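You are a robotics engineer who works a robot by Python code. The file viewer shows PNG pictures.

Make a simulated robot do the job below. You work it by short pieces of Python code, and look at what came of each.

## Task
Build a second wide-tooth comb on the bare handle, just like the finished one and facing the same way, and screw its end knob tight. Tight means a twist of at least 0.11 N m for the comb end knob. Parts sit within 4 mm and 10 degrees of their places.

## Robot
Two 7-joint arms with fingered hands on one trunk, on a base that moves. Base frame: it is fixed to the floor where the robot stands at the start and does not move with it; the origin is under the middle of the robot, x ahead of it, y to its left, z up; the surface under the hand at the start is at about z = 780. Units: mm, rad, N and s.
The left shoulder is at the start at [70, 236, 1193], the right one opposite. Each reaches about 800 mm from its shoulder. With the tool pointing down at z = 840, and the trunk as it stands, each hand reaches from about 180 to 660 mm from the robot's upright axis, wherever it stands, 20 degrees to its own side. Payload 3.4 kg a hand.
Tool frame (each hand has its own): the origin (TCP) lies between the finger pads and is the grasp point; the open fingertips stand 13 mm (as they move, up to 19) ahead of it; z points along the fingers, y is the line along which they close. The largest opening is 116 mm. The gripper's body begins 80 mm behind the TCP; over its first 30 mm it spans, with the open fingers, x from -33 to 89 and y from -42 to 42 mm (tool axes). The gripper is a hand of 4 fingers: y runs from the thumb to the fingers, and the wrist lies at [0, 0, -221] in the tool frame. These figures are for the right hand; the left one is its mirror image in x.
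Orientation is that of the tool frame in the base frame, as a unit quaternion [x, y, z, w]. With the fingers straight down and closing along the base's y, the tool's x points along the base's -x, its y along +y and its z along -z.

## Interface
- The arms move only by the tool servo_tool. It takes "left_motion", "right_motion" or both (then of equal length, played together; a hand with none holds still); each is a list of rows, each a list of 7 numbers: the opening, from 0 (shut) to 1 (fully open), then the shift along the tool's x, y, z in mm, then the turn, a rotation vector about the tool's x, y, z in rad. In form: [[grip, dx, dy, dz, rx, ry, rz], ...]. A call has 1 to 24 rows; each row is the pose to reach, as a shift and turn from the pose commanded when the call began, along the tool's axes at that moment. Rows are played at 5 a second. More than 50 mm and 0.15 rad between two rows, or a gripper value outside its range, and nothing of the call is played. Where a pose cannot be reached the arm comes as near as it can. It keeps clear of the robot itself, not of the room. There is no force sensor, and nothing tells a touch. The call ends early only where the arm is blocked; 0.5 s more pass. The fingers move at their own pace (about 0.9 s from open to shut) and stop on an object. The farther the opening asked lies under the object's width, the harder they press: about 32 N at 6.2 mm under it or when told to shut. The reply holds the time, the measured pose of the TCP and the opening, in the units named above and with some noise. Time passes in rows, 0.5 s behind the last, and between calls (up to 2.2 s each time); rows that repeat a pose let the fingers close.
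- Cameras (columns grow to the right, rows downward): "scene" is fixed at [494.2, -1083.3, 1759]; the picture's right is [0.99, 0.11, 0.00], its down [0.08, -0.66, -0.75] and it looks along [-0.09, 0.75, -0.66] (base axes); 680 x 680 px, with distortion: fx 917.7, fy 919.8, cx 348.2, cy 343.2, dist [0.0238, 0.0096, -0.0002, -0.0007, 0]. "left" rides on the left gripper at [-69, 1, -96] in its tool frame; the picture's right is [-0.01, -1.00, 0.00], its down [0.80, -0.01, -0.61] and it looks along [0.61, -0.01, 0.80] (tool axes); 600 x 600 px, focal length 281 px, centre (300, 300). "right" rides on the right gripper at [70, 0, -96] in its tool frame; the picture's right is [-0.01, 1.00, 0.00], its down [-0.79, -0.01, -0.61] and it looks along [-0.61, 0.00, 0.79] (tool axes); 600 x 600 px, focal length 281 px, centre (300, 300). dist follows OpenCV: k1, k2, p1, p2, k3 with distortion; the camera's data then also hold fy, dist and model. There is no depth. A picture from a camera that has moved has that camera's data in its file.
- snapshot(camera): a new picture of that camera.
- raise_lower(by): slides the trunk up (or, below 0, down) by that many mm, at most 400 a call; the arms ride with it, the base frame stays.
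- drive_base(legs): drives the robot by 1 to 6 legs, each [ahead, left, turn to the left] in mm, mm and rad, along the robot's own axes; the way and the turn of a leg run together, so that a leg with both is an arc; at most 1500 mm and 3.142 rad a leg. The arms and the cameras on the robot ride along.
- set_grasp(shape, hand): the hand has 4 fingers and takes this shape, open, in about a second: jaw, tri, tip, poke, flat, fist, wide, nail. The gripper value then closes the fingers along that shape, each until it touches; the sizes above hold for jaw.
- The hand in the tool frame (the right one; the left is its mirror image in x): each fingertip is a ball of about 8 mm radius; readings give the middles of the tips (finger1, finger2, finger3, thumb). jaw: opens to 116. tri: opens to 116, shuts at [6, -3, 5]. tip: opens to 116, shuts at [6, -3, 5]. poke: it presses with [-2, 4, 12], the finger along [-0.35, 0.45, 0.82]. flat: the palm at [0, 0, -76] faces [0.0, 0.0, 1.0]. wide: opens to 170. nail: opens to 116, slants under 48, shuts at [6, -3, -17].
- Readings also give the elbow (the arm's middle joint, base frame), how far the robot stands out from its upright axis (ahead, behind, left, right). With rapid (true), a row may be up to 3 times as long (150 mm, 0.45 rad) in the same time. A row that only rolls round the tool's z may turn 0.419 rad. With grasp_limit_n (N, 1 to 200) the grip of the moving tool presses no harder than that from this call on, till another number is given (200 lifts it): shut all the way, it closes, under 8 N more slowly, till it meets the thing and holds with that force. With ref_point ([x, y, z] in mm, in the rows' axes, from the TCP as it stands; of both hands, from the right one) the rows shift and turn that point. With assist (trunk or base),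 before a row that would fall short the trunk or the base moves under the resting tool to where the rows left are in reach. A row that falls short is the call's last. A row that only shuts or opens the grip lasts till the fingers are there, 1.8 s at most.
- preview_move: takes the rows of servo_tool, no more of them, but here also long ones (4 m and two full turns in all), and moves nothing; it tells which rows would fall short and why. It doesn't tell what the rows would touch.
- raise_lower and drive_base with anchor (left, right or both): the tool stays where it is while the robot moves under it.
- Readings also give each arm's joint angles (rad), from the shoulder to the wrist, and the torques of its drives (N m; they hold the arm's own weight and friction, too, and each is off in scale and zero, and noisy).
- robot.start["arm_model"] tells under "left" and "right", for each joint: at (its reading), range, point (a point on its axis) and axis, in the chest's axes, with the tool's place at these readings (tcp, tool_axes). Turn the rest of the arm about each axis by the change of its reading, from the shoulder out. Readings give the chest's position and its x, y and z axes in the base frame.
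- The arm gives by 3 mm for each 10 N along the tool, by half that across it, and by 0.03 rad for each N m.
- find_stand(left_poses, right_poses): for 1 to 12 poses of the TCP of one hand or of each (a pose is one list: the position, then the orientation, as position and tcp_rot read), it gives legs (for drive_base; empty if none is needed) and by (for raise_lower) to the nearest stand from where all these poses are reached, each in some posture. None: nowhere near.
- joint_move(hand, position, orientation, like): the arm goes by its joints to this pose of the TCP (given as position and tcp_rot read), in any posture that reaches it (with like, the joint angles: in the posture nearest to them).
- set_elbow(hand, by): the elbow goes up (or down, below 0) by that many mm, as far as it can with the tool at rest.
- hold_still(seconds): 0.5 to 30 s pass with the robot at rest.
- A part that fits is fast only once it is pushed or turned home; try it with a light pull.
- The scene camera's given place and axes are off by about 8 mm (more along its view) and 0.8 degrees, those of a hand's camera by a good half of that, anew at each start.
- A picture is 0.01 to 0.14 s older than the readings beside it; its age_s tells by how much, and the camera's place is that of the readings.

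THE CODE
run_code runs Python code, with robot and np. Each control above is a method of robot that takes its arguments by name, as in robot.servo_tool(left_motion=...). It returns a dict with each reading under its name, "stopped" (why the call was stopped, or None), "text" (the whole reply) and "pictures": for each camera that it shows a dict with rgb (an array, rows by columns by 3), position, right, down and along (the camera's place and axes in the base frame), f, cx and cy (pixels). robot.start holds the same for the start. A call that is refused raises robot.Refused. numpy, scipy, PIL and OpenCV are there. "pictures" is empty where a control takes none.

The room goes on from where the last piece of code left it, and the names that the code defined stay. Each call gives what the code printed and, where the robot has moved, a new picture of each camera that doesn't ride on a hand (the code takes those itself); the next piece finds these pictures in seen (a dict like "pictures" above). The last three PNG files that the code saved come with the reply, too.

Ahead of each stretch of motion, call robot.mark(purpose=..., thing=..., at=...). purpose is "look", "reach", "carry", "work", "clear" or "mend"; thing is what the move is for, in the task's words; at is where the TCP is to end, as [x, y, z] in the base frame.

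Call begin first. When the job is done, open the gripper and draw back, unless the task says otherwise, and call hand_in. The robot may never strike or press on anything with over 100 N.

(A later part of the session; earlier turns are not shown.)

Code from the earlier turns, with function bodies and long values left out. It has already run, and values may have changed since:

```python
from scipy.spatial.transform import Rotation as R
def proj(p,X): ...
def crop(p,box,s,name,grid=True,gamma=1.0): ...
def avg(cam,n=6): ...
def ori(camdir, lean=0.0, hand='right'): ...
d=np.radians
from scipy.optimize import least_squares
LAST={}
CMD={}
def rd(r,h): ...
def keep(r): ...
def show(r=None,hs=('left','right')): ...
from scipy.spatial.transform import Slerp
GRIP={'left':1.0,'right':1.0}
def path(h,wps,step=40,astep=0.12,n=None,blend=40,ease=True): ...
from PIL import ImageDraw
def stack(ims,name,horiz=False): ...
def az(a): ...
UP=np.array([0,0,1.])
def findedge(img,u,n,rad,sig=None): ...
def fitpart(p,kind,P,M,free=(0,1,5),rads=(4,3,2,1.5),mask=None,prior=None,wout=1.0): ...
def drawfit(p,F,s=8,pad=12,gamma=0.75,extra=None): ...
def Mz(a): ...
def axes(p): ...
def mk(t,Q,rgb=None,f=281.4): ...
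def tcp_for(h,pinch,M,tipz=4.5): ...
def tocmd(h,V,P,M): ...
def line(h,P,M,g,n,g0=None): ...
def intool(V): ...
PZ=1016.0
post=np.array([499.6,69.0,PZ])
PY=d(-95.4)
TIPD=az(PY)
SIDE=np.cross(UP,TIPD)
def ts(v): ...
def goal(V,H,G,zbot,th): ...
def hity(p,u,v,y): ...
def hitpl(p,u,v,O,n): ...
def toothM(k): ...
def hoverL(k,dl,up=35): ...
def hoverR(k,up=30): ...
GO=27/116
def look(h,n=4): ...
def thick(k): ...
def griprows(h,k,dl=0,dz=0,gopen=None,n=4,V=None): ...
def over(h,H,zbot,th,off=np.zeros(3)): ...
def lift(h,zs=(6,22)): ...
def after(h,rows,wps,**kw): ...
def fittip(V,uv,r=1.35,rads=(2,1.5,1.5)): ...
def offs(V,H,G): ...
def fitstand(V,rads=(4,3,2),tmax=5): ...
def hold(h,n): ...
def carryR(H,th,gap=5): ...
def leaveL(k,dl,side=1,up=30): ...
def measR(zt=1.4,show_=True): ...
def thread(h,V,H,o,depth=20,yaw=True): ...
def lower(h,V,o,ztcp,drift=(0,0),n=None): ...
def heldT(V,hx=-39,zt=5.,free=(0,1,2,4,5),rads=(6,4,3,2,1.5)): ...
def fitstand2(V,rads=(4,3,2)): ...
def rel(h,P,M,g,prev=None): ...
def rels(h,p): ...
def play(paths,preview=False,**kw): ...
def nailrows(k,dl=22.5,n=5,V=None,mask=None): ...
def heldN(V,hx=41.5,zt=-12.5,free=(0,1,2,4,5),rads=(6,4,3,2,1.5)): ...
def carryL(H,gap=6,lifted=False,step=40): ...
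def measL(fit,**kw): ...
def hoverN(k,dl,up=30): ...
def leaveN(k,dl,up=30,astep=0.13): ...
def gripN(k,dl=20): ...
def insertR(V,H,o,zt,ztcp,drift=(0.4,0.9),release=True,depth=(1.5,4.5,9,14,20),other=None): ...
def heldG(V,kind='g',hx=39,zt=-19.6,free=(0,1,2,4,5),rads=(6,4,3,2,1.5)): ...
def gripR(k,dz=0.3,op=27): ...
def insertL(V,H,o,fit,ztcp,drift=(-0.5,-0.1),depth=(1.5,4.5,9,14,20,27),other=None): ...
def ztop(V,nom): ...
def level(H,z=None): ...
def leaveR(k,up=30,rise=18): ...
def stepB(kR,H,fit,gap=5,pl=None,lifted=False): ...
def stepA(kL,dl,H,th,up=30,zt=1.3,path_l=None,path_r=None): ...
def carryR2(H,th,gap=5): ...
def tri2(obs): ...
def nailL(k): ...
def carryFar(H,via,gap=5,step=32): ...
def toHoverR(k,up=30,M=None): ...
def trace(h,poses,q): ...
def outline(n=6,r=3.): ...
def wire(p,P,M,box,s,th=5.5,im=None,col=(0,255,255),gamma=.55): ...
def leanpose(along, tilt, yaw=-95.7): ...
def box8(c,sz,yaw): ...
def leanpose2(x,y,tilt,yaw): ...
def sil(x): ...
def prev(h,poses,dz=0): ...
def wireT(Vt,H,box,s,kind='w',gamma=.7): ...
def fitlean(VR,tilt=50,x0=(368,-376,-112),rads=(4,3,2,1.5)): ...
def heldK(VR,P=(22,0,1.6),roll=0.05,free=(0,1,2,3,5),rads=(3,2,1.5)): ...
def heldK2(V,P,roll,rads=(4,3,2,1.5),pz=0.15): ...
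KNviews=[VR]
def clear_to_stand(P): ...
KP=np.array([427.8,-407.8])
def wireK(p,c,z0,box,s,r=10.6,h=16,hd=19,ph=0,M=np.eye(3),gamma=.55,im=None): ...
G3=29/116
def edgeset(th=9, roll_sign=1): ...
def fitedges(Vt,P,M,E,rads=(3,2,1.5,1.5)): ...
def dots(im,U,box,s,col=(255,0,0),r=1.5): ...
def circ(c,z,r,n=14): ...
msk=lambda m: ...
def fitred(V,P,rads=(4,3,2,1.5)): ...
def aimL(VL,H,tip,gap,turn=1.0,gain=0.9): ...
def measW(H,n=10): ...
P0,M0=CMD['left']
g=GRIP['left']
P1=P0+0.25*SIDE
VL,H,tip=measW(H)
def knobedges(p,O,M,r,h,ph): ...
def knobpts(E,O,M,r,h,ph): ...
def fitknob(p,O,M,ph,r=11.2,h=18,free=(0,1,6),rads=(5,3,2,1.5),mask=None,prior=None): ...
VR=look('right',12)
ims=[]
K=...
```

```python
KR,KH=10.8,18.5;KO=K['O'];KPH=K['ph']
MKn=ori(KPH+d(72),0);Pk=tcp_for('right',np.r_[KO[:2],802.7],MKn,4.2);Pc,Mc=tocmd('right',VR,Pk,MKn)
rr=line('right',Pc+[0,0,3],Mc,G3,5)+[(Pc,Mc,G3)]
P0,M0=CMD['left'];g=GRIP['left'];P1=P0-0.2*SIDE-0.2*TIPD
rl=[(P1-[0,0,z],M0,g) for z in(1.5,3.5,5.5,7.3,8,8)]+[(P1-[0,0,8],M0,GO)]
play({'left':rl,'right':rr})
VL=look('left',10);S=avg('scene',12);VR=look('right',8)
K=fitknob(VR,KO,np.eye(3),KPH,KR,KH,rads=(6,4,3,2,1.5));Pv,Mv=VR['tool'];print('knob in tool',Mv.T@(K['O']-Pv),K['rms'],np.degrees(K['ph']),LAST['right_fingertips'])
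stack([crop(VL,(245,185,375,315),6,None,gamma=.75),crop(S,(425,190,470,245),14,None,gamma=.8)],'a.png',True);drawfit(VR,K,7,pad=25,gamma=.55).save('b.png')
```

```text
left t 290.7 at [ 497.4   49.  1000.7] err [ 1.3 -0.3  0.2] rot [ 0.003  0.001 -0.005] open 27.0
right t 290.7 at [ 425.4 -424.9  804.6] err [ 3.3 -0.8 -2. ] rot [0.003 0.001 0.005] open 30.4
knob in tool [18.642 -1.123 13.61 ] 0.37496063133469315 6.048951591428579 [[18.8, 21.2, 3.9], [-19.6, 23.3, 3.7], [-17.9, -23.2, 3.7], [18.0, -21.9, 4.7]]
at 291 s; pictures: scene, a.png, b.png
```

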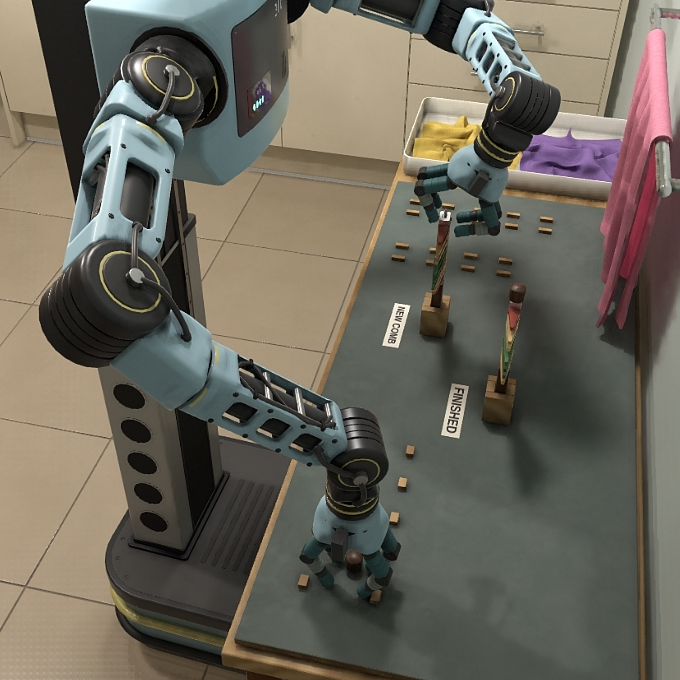

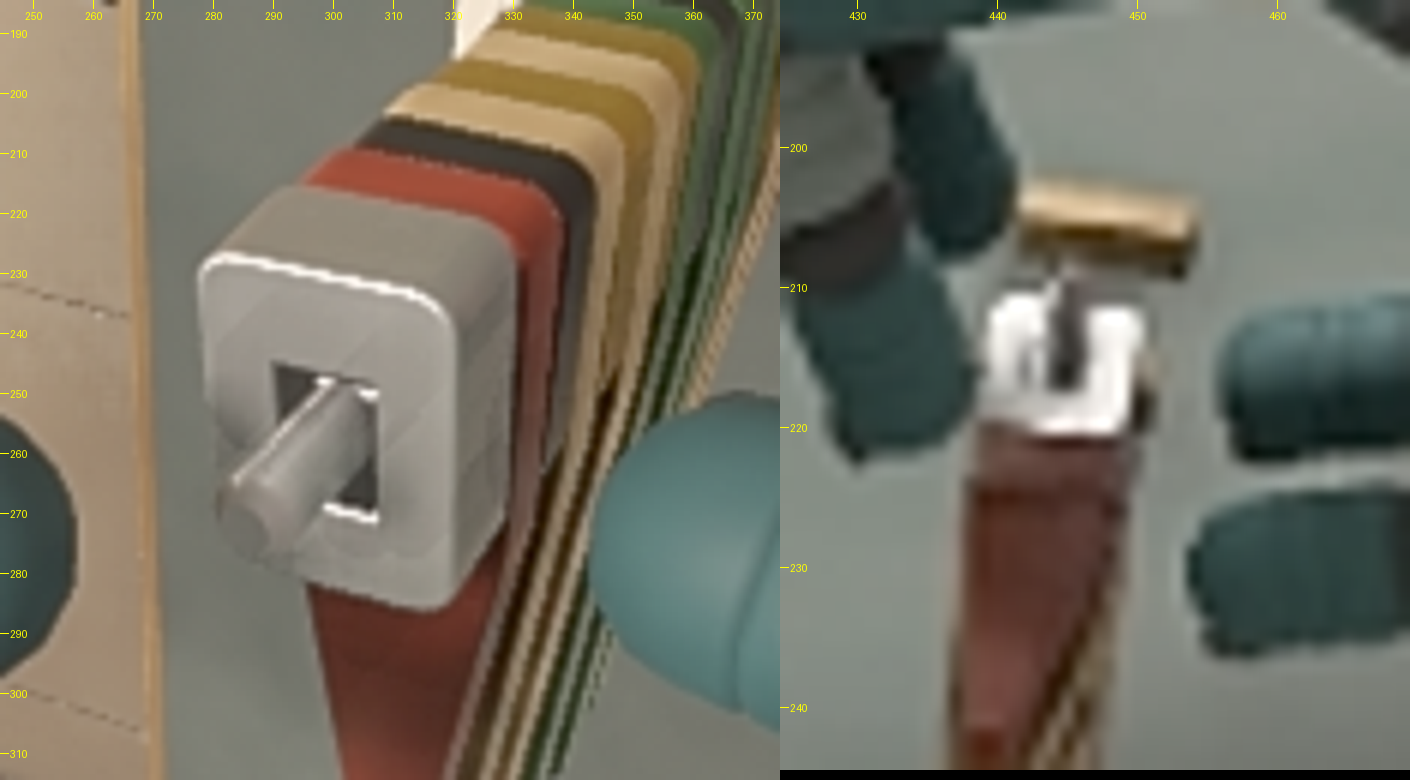

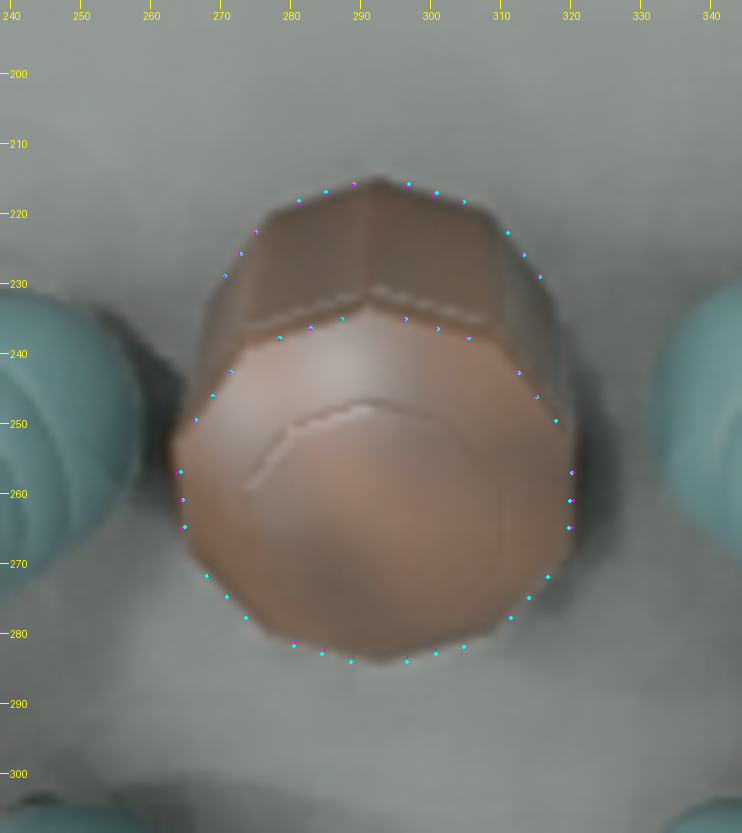

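```python
P0,M0=CMD['left'];MLp=ori(d(84.6),0,'left')
pl=path('left',[(P0+[3,0,38],M0,GO),([512,130,1046],Slerp([0,1],R.from_matrix([M0,MLp]))(0.4).as_matrix(),GO),([516,245,1025],MLp,GO)],step=26,astep=0.08,blend=20)
P0,M0=CMD['right'];GK=8/116;P1=P0+M0@[0,-0.6,0]
pr=[(P1,M0,G3)]+[(P1,M0,GK)]*6+[(P1+[0,0,z],M0,GK) for z in(2.5,8,16,23,26)]
robot.mark(purpose='reach',thing='end knob',at=[float(v) for v in P1]);print(len(pl),len(pr))
play({'left':pl,'right':pr},grasp_limit_n=12)
MT=np.array([[1,0,0],[0,-1,0],[0,0,-1.]])
def heldKn(VR,O=(18.6,-0.4,13.6),M=MT,ph=0.,free=(0,1,2,3,4,6),rads=(4,3,2,1.5)):
    return fitknob(intool(VR),O,M,ph,KR,KH,free=free,rads=rads,prior=[(0.02,0.02,0.3,0.1,0.1,0,0.05)[i] for i in free])
VR=look('right',10);HN=heldKn(VR);print(HN['O'],HN['M'][:,2],np.degrees(HN['ph']),HN['rms'],LAST['right_fingertips'])
VL=look('left',12);stack([drawfit(intool(VR),HN,7,pad=25,gamma=.55),crop(VL,(255,300,405,520),4,None,gamma=.75)],'a.png',True)
```

```text
11 12
left t 294.2 at [ 516.6  246.1 1027.5] err [0.6 1.1 2.5] rot [0.002 0.004 0.004] open 27.0
right t 294.2 at [ 424.2 -425.   831.8] err [ 2.7 -1.  -0.8] rot [0.002 0.    0.005] open 18.0
[16.907 -0.248 13.908] [ 0.008  0.019 -1.   ] -11.385480357073043 0.27245998055938914 [[19.6, 16.1, 3.9], [-19.2, 6.0, -0.8], [-18.2, -6.6, -0.1], [17.6, -16.0, 3.5]]
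at 294 s; pictures: scene, a.png
```

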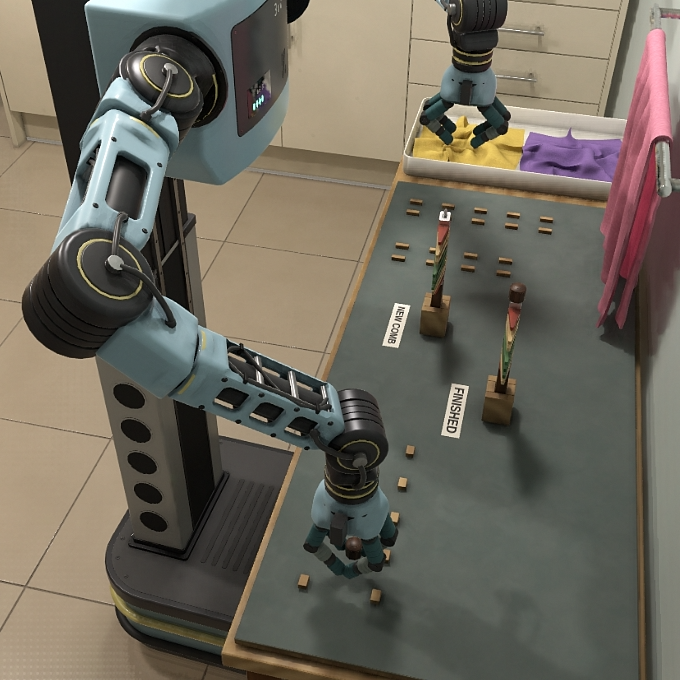

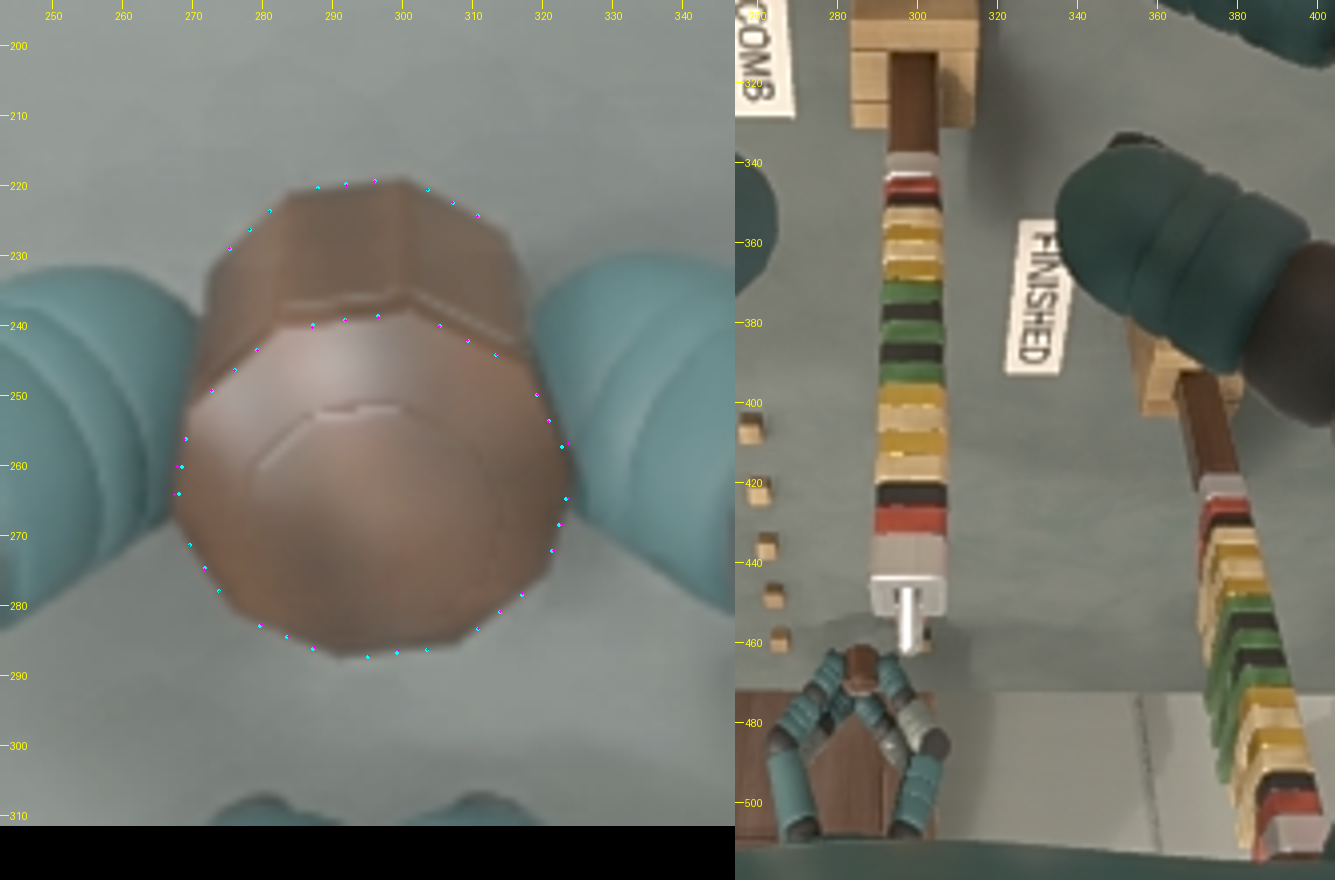

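```python
P0,M0=CMD['right'];g=GRIP['right'];A0=np.degrees(np.arctan2(M0[1,0],M0[0,0]));A1=331.
def knobpose(c,azd,O=None):
    M=ori(d(azd),0);return np.array(c,float)-M@(HN['O'] if O is None else O),M
c0=P0+M0@HN['O'];c1=np.r_[post[:2],PZ+24]-[0,0.5,-0.5]
def carryK(astep):
    w=[(c0+[14,40,60],M0,g),([470,-230,965],M0,g),(c1+[-10,-100,8],M0,g),(c1+[-1,-10,3],M0,g),(c1,M0,g)]
    c,gr=CMD['right'],GRIP['right'];CMD['right']=(c0,M0);n=max(23,int(np.ceil(d(A1-A0)/astep))+3);p=path('right',w,n=n,blend=35);CMD['right']=c
    wt=np.ones(n);wt[0]=0.3;wt[1]=0.7;wt[-1]=0.0;wt[-2]=0.3;wt[-3]=0.7;an=A0+(A1-A0)*np.cumsum(wt)/wt.sum()
    return [(*knobpose(x[0],a),g) for x,a in zip(p,an)]
pr=carryK(0.23);print(len(pr),max(np.linalg.norm(a[0]-b[0]) for a,b in zip(pr,pr[1:])),min(np.linalg.norm(p-221*m[:,2]-[164,-185,1273]) for p,m,_ in pr))
robot.mark(purpose='carry',thing='end knob',at=[float(pr[-1][0][0]),float(pr[-1][0][1]),1026.])
if play({'right':pr},preview=True):
    try: play({'right':pr})
    except robot.Refused as e:
        print('refused',e);pr=carryK(0.147);print(len(pr));play({'right':pr})
    show(hs=('right',))
    VR=look('right',12);HN=heldKn(VR,HN['O'],HN['M'],HN['ph']);print(HN['O'],HN['M'][:,2],np.degrees(HN['ph']),HN['rms'])
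    bx=(235,120,365,300);im=crop(VR,bx,5,None,gamma=.6);dots(im,HN['u'],bx,5,(0,255,255));dots(im,proj(VR,circ(post,PZ,1.4)),bx,5)
    VL=look('left',12);stack([im,crop(VL,(255,420,345,520),9,None,gamma=.7)],'a.png',True)
```

```text
23 30.997872849891994 329.10416668421624
right hand would fall short: row 21, 22, 23 (row 21: the arm would meet the robot's body; short by 1.0 mm and 0.157 rad; another posture of the arm reaches the last pose; with assist the robot looks for a place from which the rows are in reach)
at 294 s; pictures: scene
```

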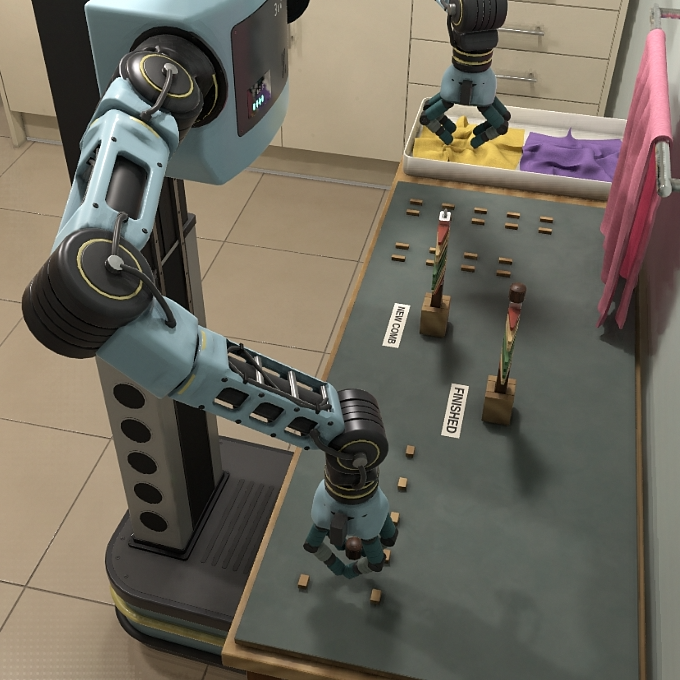

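```python
for A1 in(320.,310.,295.,275.):
    pr=carryK(0.23);print(A1,end=' ');play({'right':pr},preview=True)
for A1,A2 in((310,15),(295,15),(295,30)):
    ps=[(p,m) for p,m,g in carryK(0.23)[3::4]]+[knobpose(c1,A1),knobpose(c1-[0,0,28],A1)]+[knobpose(c1-[0,0,30],a) for a in np.linspace(A1,A2,8)[1:]];prev('right',ps)
```

```text
320.0 every row is in reach
310.0 every row is in reach
295.0 every row is in reach
275.0 every row is in reach
every row is in reach
every row is in reach
every row is in reach
at 294 s; pictures: scene
```

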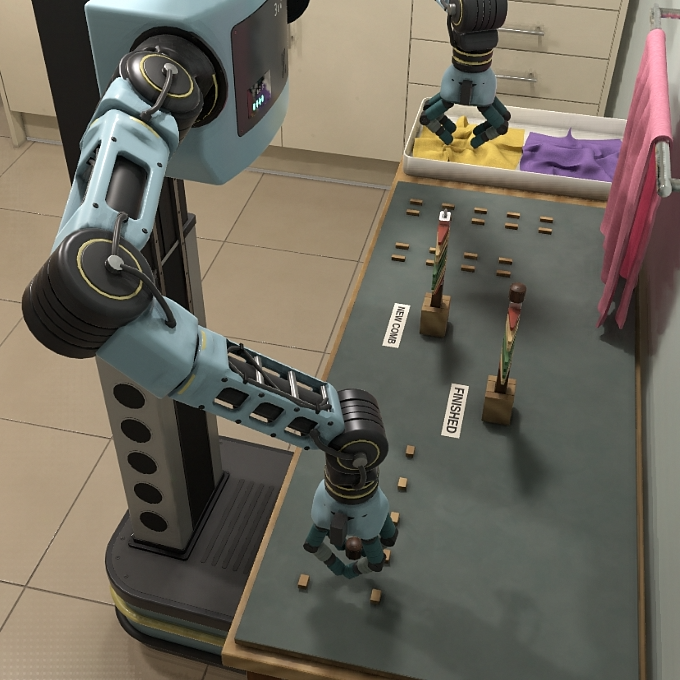

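```python
A1=305.;pr=carryK(0.23)
robot.mark(purpose='carry',thing='end knob',at=[float(pr[-1][0][0]),float(pr[-1][0][1]),1026.])
if play({'right':pr},preview=True):
    try: play({'right':pr})
    except robot.Refused as e:
        print('refused',e);pr=carryK(0.147);print(len(pr));play({'right':pr})
    show(hs=('right',))
    VR=look('right',12);HN=heldKn(VR,HN['O'],HN['M'],HN['ph']);print(HN['O'],HN['M'][:,2],np.degrees(HN['ph']),HN['rms'])
    bx=(235,120,365,300);im=crop(VR,bx,5,None,gamma=.6);dots(im,HN['u'],bx,5,(0,255,255));dots(im,proj(VR,circ(post,PZ,1.4)),bx,5)
    VL=look('left',12);stack([im,crop(VL,(255,420,345,520),9,None,gamma=.7)],'a.png',True)
```

```text
every row is in reach
refused row 3 steps farther than a row can; nothing moved
30
right t 301.7 at [ 489.    84.3 1053.4] err [-0.7  2.1 -1. ] rot [-0.003 -0.005  0.008] open 17.6
t 301.7 stopped None
  right [489.0, 84.3, 1053.4] [0.889, -0.458, 0.003, 0.0] open 17.6 tips [[18.2, 15.3, 4.4], [-19.2, 6.0, -0.8], [-18.2, -6.6, -0.1], [17.6, -16.0, 3.5]]
     q [1.51, 0.038, -1.543, 1.702, 1.506, -1.606, -2.25] tq [11.03, -0.03, 5.23, 0.52, -0.1, 0.16, -0.03] elbow [435.4, -218.7, 1265.7]
[16.887 -0.713 13.605] [ 0.043 -0.003 -0.999] -15.361800133615676 0.2339518315902297
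at 302 s; pictures: scene, a.png
```

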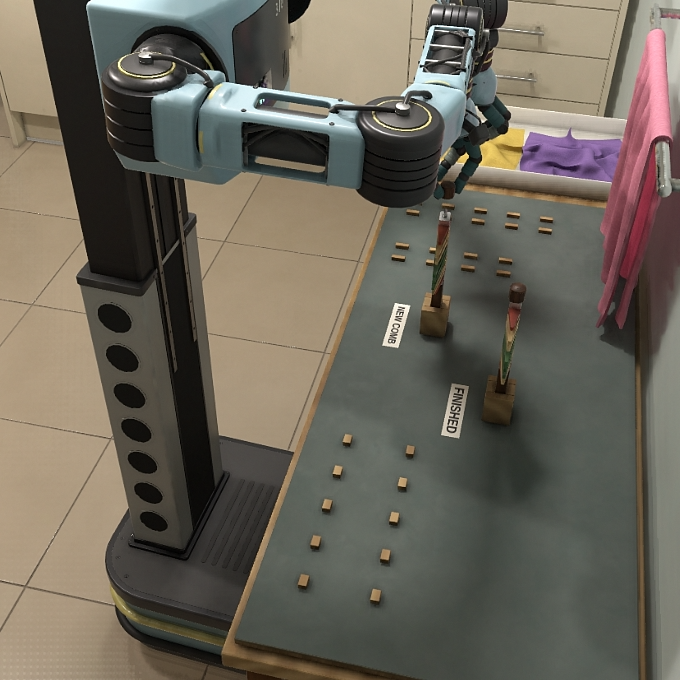

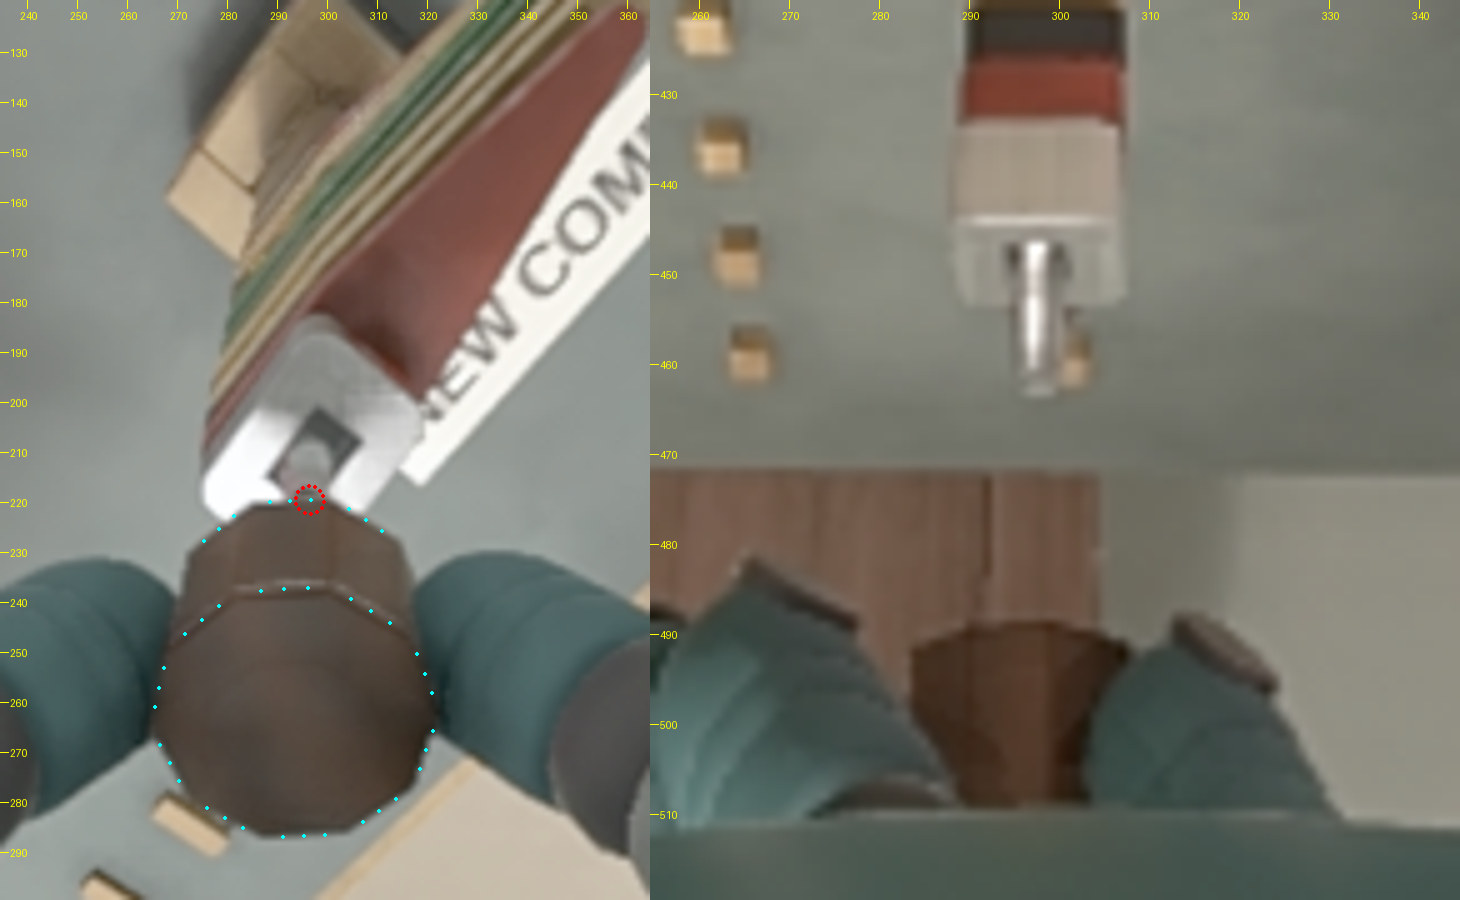

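```python
def kworld(VR,HN):
    Pv,Mv=VR['tool'];return Pv+Mv@HN['O'],Mv@HN['M']
Ow,Mw=kworld(VR,HN);G=fittip(VR,proj(VR,np.r_[post[:2],PZ])[0],rads=(2,1.5));print('knob',Ow,Mw[:,2],'tip',G['P'],G['uv'],'off',Ow-G['P'],ts(Ow-G['P']))
Mw_=Mz(PY)@R.from_rotvec([0,d(10),0]).as_matrix()
FW=fitpart(VR,'s',np.r_[post[:2],1006.3],Mw_,free=(0,1,5),rads=(4,3,2,1.5),mask=lambda m:m[:,0]>-5);print('white',FW['P'],FW['yaw'],FW['rms'])
def polyK(p,O,M,ph,box,s,im,cols=((255,0,255),(0,255,255))):
    dr=ImageDraw.Draw(im);a=np.arange(11)*np.pi/5+ph
    for z,col in zip((0,KH),cols):
        u=(proj(p,O+np.c_[KR*np.cos(a),KR*np.sin(a),0*a+z]@M.T)-box[:2]+.5)*s;dr.line([tuple(x) for x in u],fill=col)
    return im
print('left cam: tip',proj(VL,G['P']),'white',proj(VL,FW['P']))
VLs=dict(VL);ut=proj(VL,G['P'])[0];VLs['cx']=VL['cx']+297.7-ut[0];VLs['cy']=VL['cy']+461.7-ut[1]
b=(272,430,325,512);im=polyK(VLs,Ow,Mw,HN['ph'],b,12,crop(VL,b,12,None,gamma=.55));dots(im,proj(VLs,np.vstack([circ(G['P'],PZ,1.4),circ(G['P'],1007,2.25)])),b,12)
b2=(270,178,325,235);im2=wire(VR,FW['P'],FW['M'],b2,14,th=9,gamma=.8);dots(im2,G['u'],b2,14);dots(im2,proj(VR,circ(G['P'],1006,2.25)),b2,14,(0,255,0))
stack([im,im2],'a.png',True)
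```

```text
knob [ 499.351   70.534 1039.679] [ 0.022 -0.029  0.999] tip [ 499.819   68.652 1016.   ] [296.505 218.678] off [-0.468  1.882 23.679] [-1.83 -0.64 23.68]
white [ 499.76    68.336 1006.186] -92.86394675332235 0.41398472190656654
left cam: tip [[297.449 463.101]] white [[297.536 450.826]]
at 302 s; pictures: a.png
```

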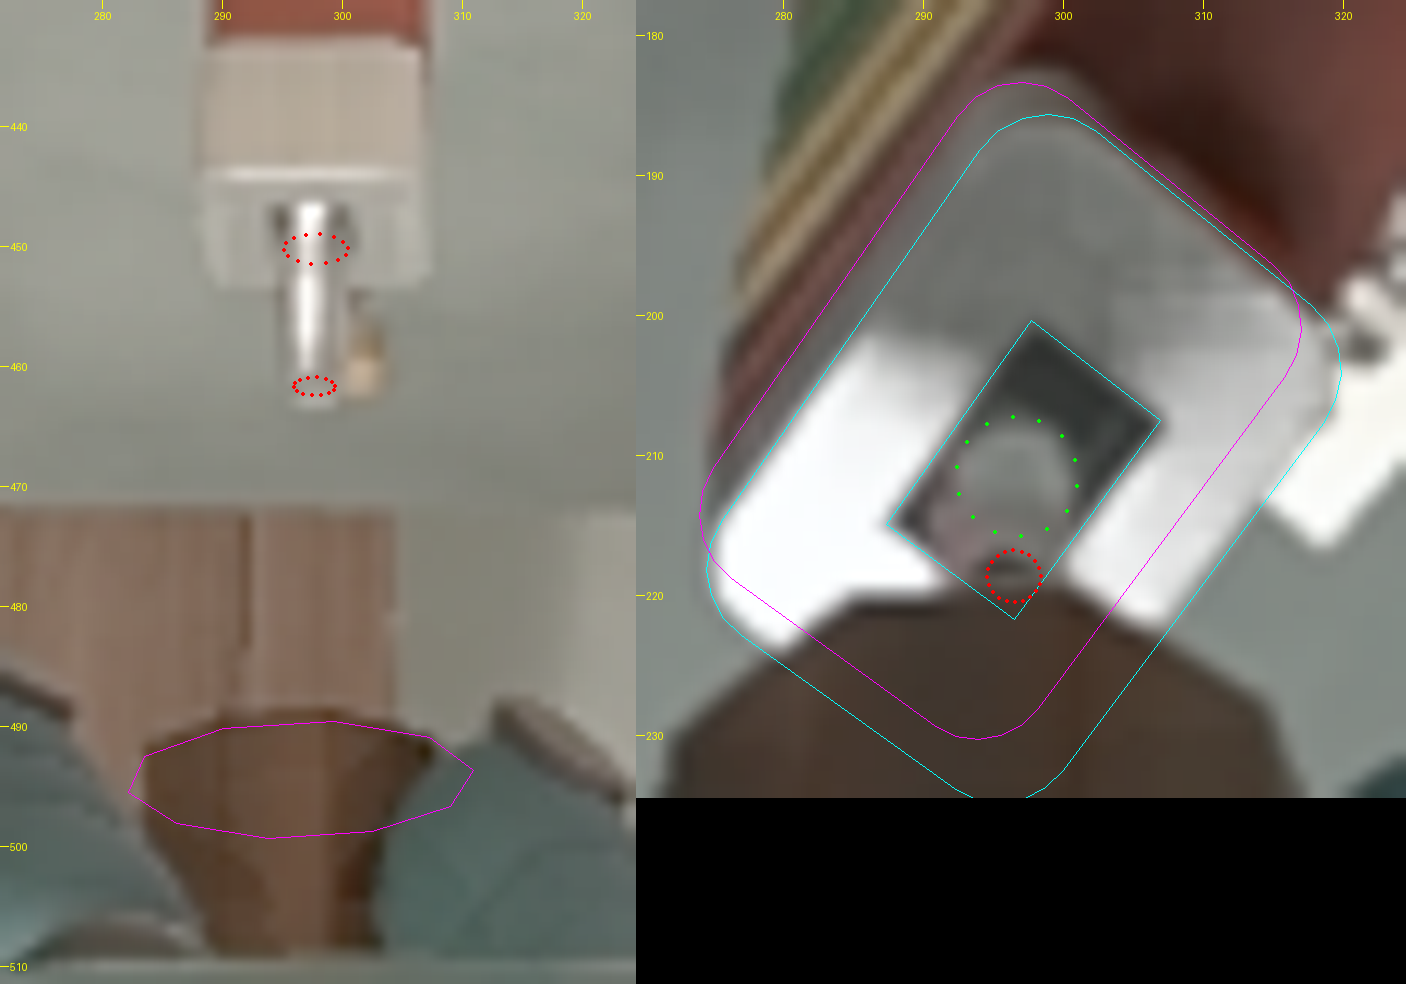

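```python
TIPW=G['P']+[-0.2,0.2,0];RW=TIPW-FW['P']
def aimK(VR,HN,tip,gap,turn=0.7,gain=0.85):
    P0,M0=CMD['right'];Ow,Mw=kworld(VR,HN);Pv,Mv=VR['tool'];hb=Ow-Pv
    Rr=R.from_rotvec(np.cross(Mw[:,2],UP)*turn).as_matrix();e=Ow-tip
    return P0-e*[gain,gain,0]-[0,0,e[2]-gap]+hb-Rr@hb,Rr@M0
P1,M1=aimK(VR,HN,TIPW,2.0);g=GRIP['right']
play({'right':[(P1+[0,0,z],M1,g) for z in(17,10,4,1,0,0)]})
LOG=[]
def measK(n=10,wh=True,name='a.png'):
    global HN,VR,VL
    VR=look('right',n);HN=heldKn(VR,HN['O'],HN['M'],HN['ph']);Ow,Mw=kworld(VR,HN);VL=look('left',n)
    print('held',HN['O'].round(2),HN['M'][:,2].round(3),'ph %.1f rms %.2f'%(np.degrees(HN['ph']),HN['rms']),'world',Ow.round(2),Mw[:,2].round(3),'tq',LAST['right_joint torques'])
    b=(235,150,365,300);im2=crop(VR,b,6,None,gamma=.7);dots(im2,HN['u'],b,6,(0,255,255))
    b=(268,420,328,500);VLs=dict(VL);ut=proj(VL,TIPW)[0];VLs['cx']=VL['cx']+297.7-ut[0];VLs['cy']=VL['cy']+462.2-ut[1]
    im=polyK(VLs,Ow,Mw,HN['ph'],b,11,crop(VL,b,11,None,gamma=.55));dots(im,proj(VLs,circ(TIPW,PZ,1.4)),b,11)
    LOG.append(dict(VL=VL,VR=VR,HN=HN,cmd=CMD['right'],last=dict(LAST)));stack([im,im2],name,True);return Ow,Mw
Ow,Mw=measK()
Ss=fitpart(VR,'s',FW['P'],FW['M'],free=(0,1),rads=(4,3,2,1.5),mask=lambda m:(m[:,4]==0)&(m[:,0]>3.5)&(m[:,1]>-3));print('white',Ss['P'],Ss['rms'],'off',Ow-Ss['P']-RW)
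```

```text
right t 303.8 at [ 488.4   80.1 1031.3] err [-1.3 -0.9 -1. ] rot [0.001 0.001 0.01 ] open 17.4
held [16.64 -0.79 13.74] [ 0.052 -0.001 -0.999] ph -15.7 rms 0.37 world [ 498.19   67.41 1017.87] [ 0.016 -0.021  1.   ] tq [10.96, 0.53, 5.77, 0.97, 0.01, 0.01, -0.05]
white [ 500.587   67.55  1006.062] 0.06486970334690381 off [-2.258 -0.651  1.997]
at 304 s; pictures: scene, a.png
```

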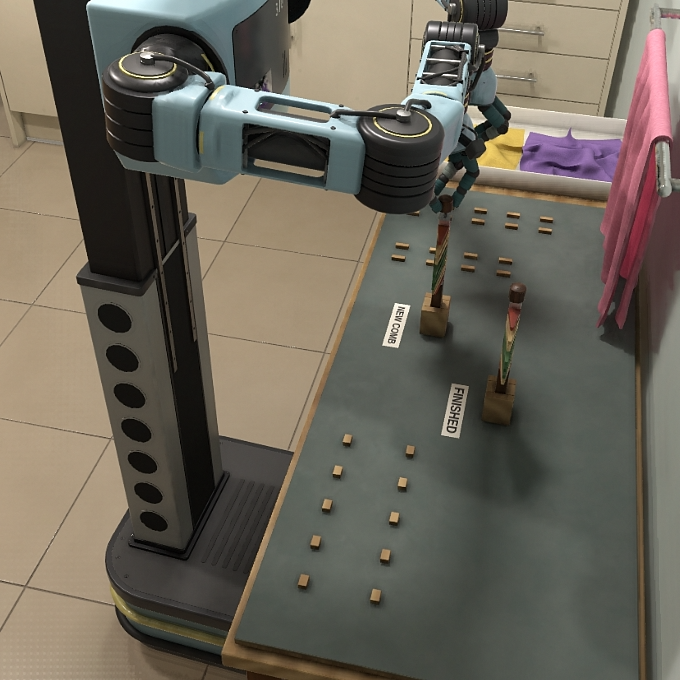

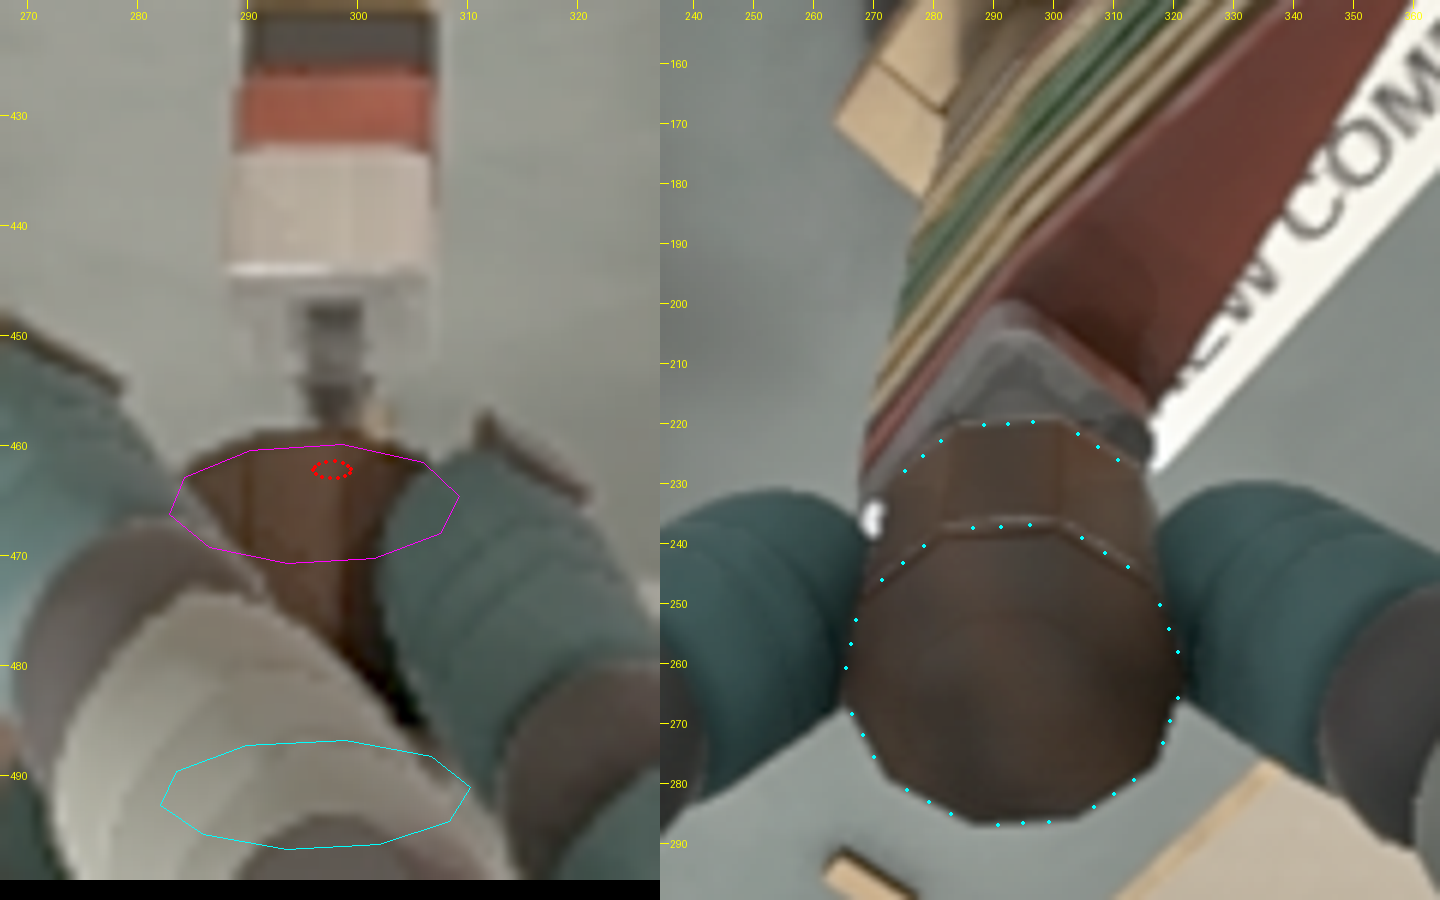

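```python
P0,M0=CMD['right'];g=GRIP['right'];P1=P0+[0.85,0.8,0]
play({'right':[(P1,M0,g)]*2})
Ow,Mw=measK()
def whiteoff(VR,Ow):
    Ss=fitpart(VR,'s',FW['P'],FW['M'],free=(0,1),rads=(4,3,2,1.5),mask=lambda m:(m[:,4]==0)&(m[:,0]>3.5)&(m[:,1]>-3));print('white',Ss['P'],'rms %.2f'%Ss['rms'],'off',Ow-Ss['P']-RW,'by readings',Ow-TIPW)
whiteoff(VR,Ow)
```

```text
right t 304.3 at [ 488.9   80.8 1029.3] err [-1.7 -1.  -3. ] rot [-0.     0.002  0.008] open 17.4
held [16.65 -0.85 13.75] [ 0.051  0.003 -0.999] ph -15.4 rms 0.26 world [ 499.06   67.88 1016.6 ] [ 0.012 -0.022  1.   ] tq [10.3, -0.59, 5.02, 0.26, -0.02, 0.05, -0.03]
white [ 499.524   67.252 1005.992] rms 0.38 off [-0.323  0.113  0.797] by readings [-0.558 -0.972  0.603]
at 304 s; pictures: scene, a.png
```

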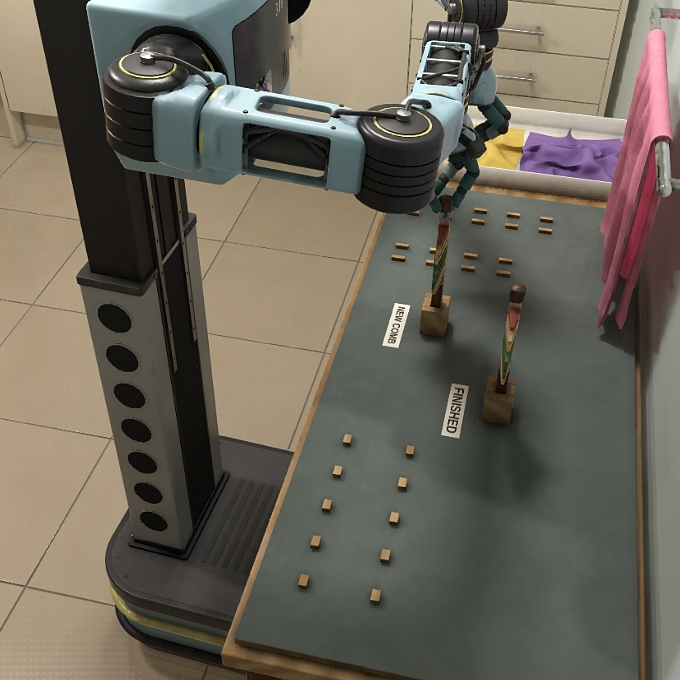

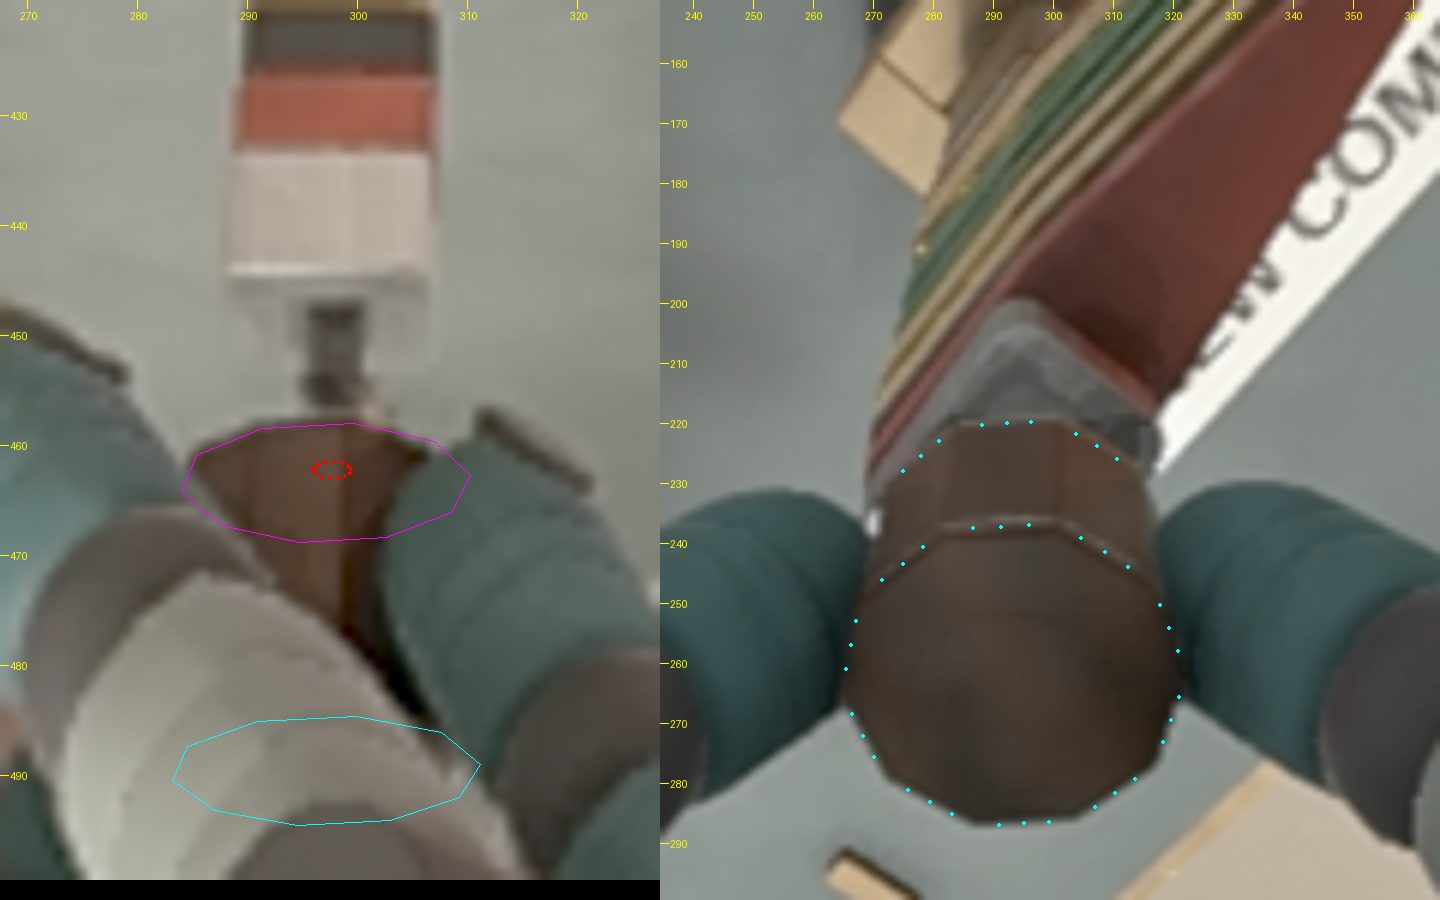

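```python
P0,M0=CMD['right'];g=GRIP['right'];P1=P0+[0.7,0.7,0]
play({'right':[(P1-[0,0,z],M0,g) for z in(0,0,1,2,3,3.8)]})
Ow,Mw=measK();whiteoff(VR,Ow)
```

```text
right t 305.9 at [ 489.3   81.  1026.2] err [-2.  -1.5 -2.3] rot [0.001 0.001 0.01 ] open 18.1
held [17.18  0.03 13.2 ] [ 0.029 -0.015 -0.999] ph -14.6 rms 0.35 world [ 499.23   67.39 1013.72] [0.014 0.005 1.   ] tq [10.04, 0.21, 5.3, 0.03, -0.06, 0.17, -0.11]
white [ 499.266   67.078 1005.957] rms 0.68 off [ 0.105 -0.207 -2.056] by readings [-0.389 -1.465 -2.285]
at 306 s; pictures: scene, a.png
```

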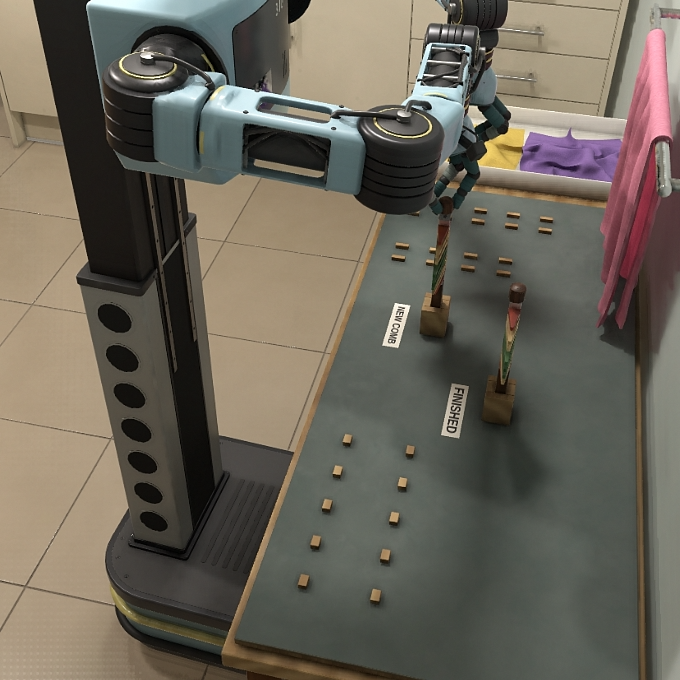

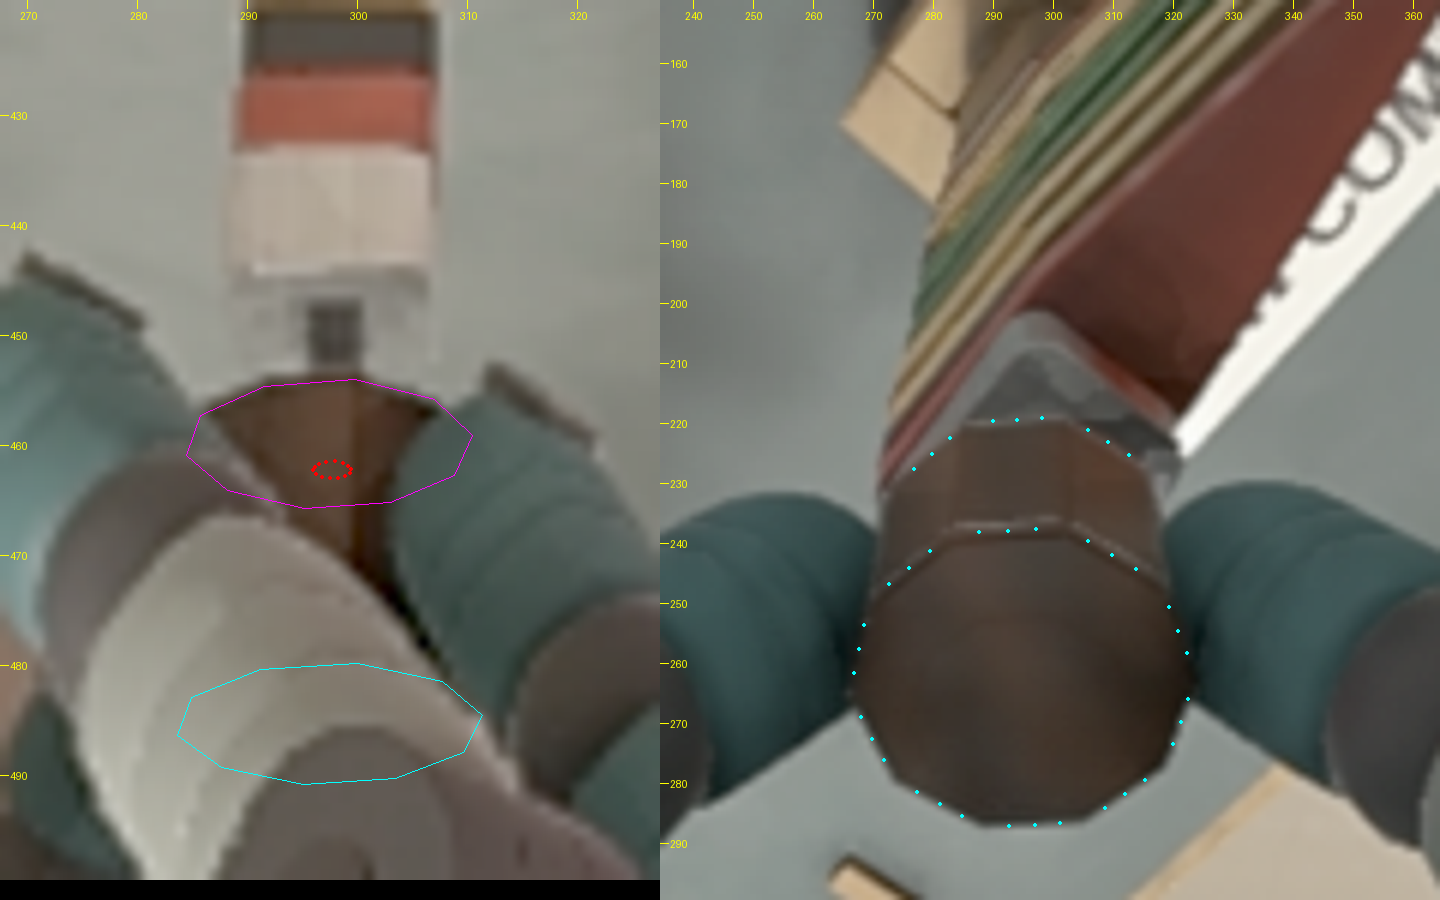

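```python
def turn(ang,feed,step=0.35,ref=None,pre=(),post_=(),**kw):
    P0,M0=CMD['right'];g=GRIP['right'];ref=np.array(REF if ref is None else ref,float)
    rows=[[gg,0,0,0,0,0,0] for gg in pre];g=pre[-1] if len(pre) else g
    n=int(np.ceil(abs(ang)/step+0.8));w=np.ones(n)
    if n>=3: w[0]=0.6;w[-1]=0.6
    f=np.cumsum(w)/w.sum();rows+=[[g,0,0,feed*t,0,0,ang*t] for t in f]+[[gg,0,0,feed,0,0,ang] for gg in post_]
    r=keep(robot.servo_tool(right_motion=[[float(x) for x in q] for q in rows],ref_point=[float(x) for x in ref],**kw))
    M1=M0@R.from_rotvec([0,0,ang]).as_matrix();CMD['right']=(P0+M0@(ref+[0,0,feed])-M1@ref,M1);GRIP['right']=rows[-1][0]
    P,M=rd(r,'right');print('t',r['t'],'rows',len(rows),'stopped',r['stopped'],'at',P,'err',(P-CMD['right'][0]).round(1),'rot',R.from_matrix(M@M1.T).as_rotvec().round(3),'open',r['right_opening'],'J7',r['right_joint angles'][6],'tq7',r['right_joint torques'][6])
    if r['stopped']: print(r['text']);raise RuntimeError('stopped')
    return r
REF=np.array([17.2,-0.4,13.2])
robot.mark(purpose='work',thing='end knob',at=[float(v) for v in CMD['right'][0]])
try: turn(2.4,1.0,0.25)
except robot.Refused as e:
    print('refused',e)
    try: turn(2.4,1.0,0.25,rapid=True)
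    except robot.Refused as e: print('refused',e)
Ow,Mw=measK()
```

```text
refused row 2 steps farther than a row can; nothing moved
t 308.6 rows 11 stopped None at [ 516.7   65.1 1027.5] err [-1.7 -0.2 -0.8] rot [-0.005  0.     0.008] open 18.1 J7 0.049 tq7 -0.08
held [17.67 -0.62 13.24] [-0.017  0.005 -1.   ] ph -16.0 rms 0.50 world [ 499.82   68.09 1013.77] [0.002 0.025 1.   ] tq [10.73, -0.85, 5.18, 0.77, 0.05, -0.07, -0.08]
at 309 s; pictures: scene, a.png
```

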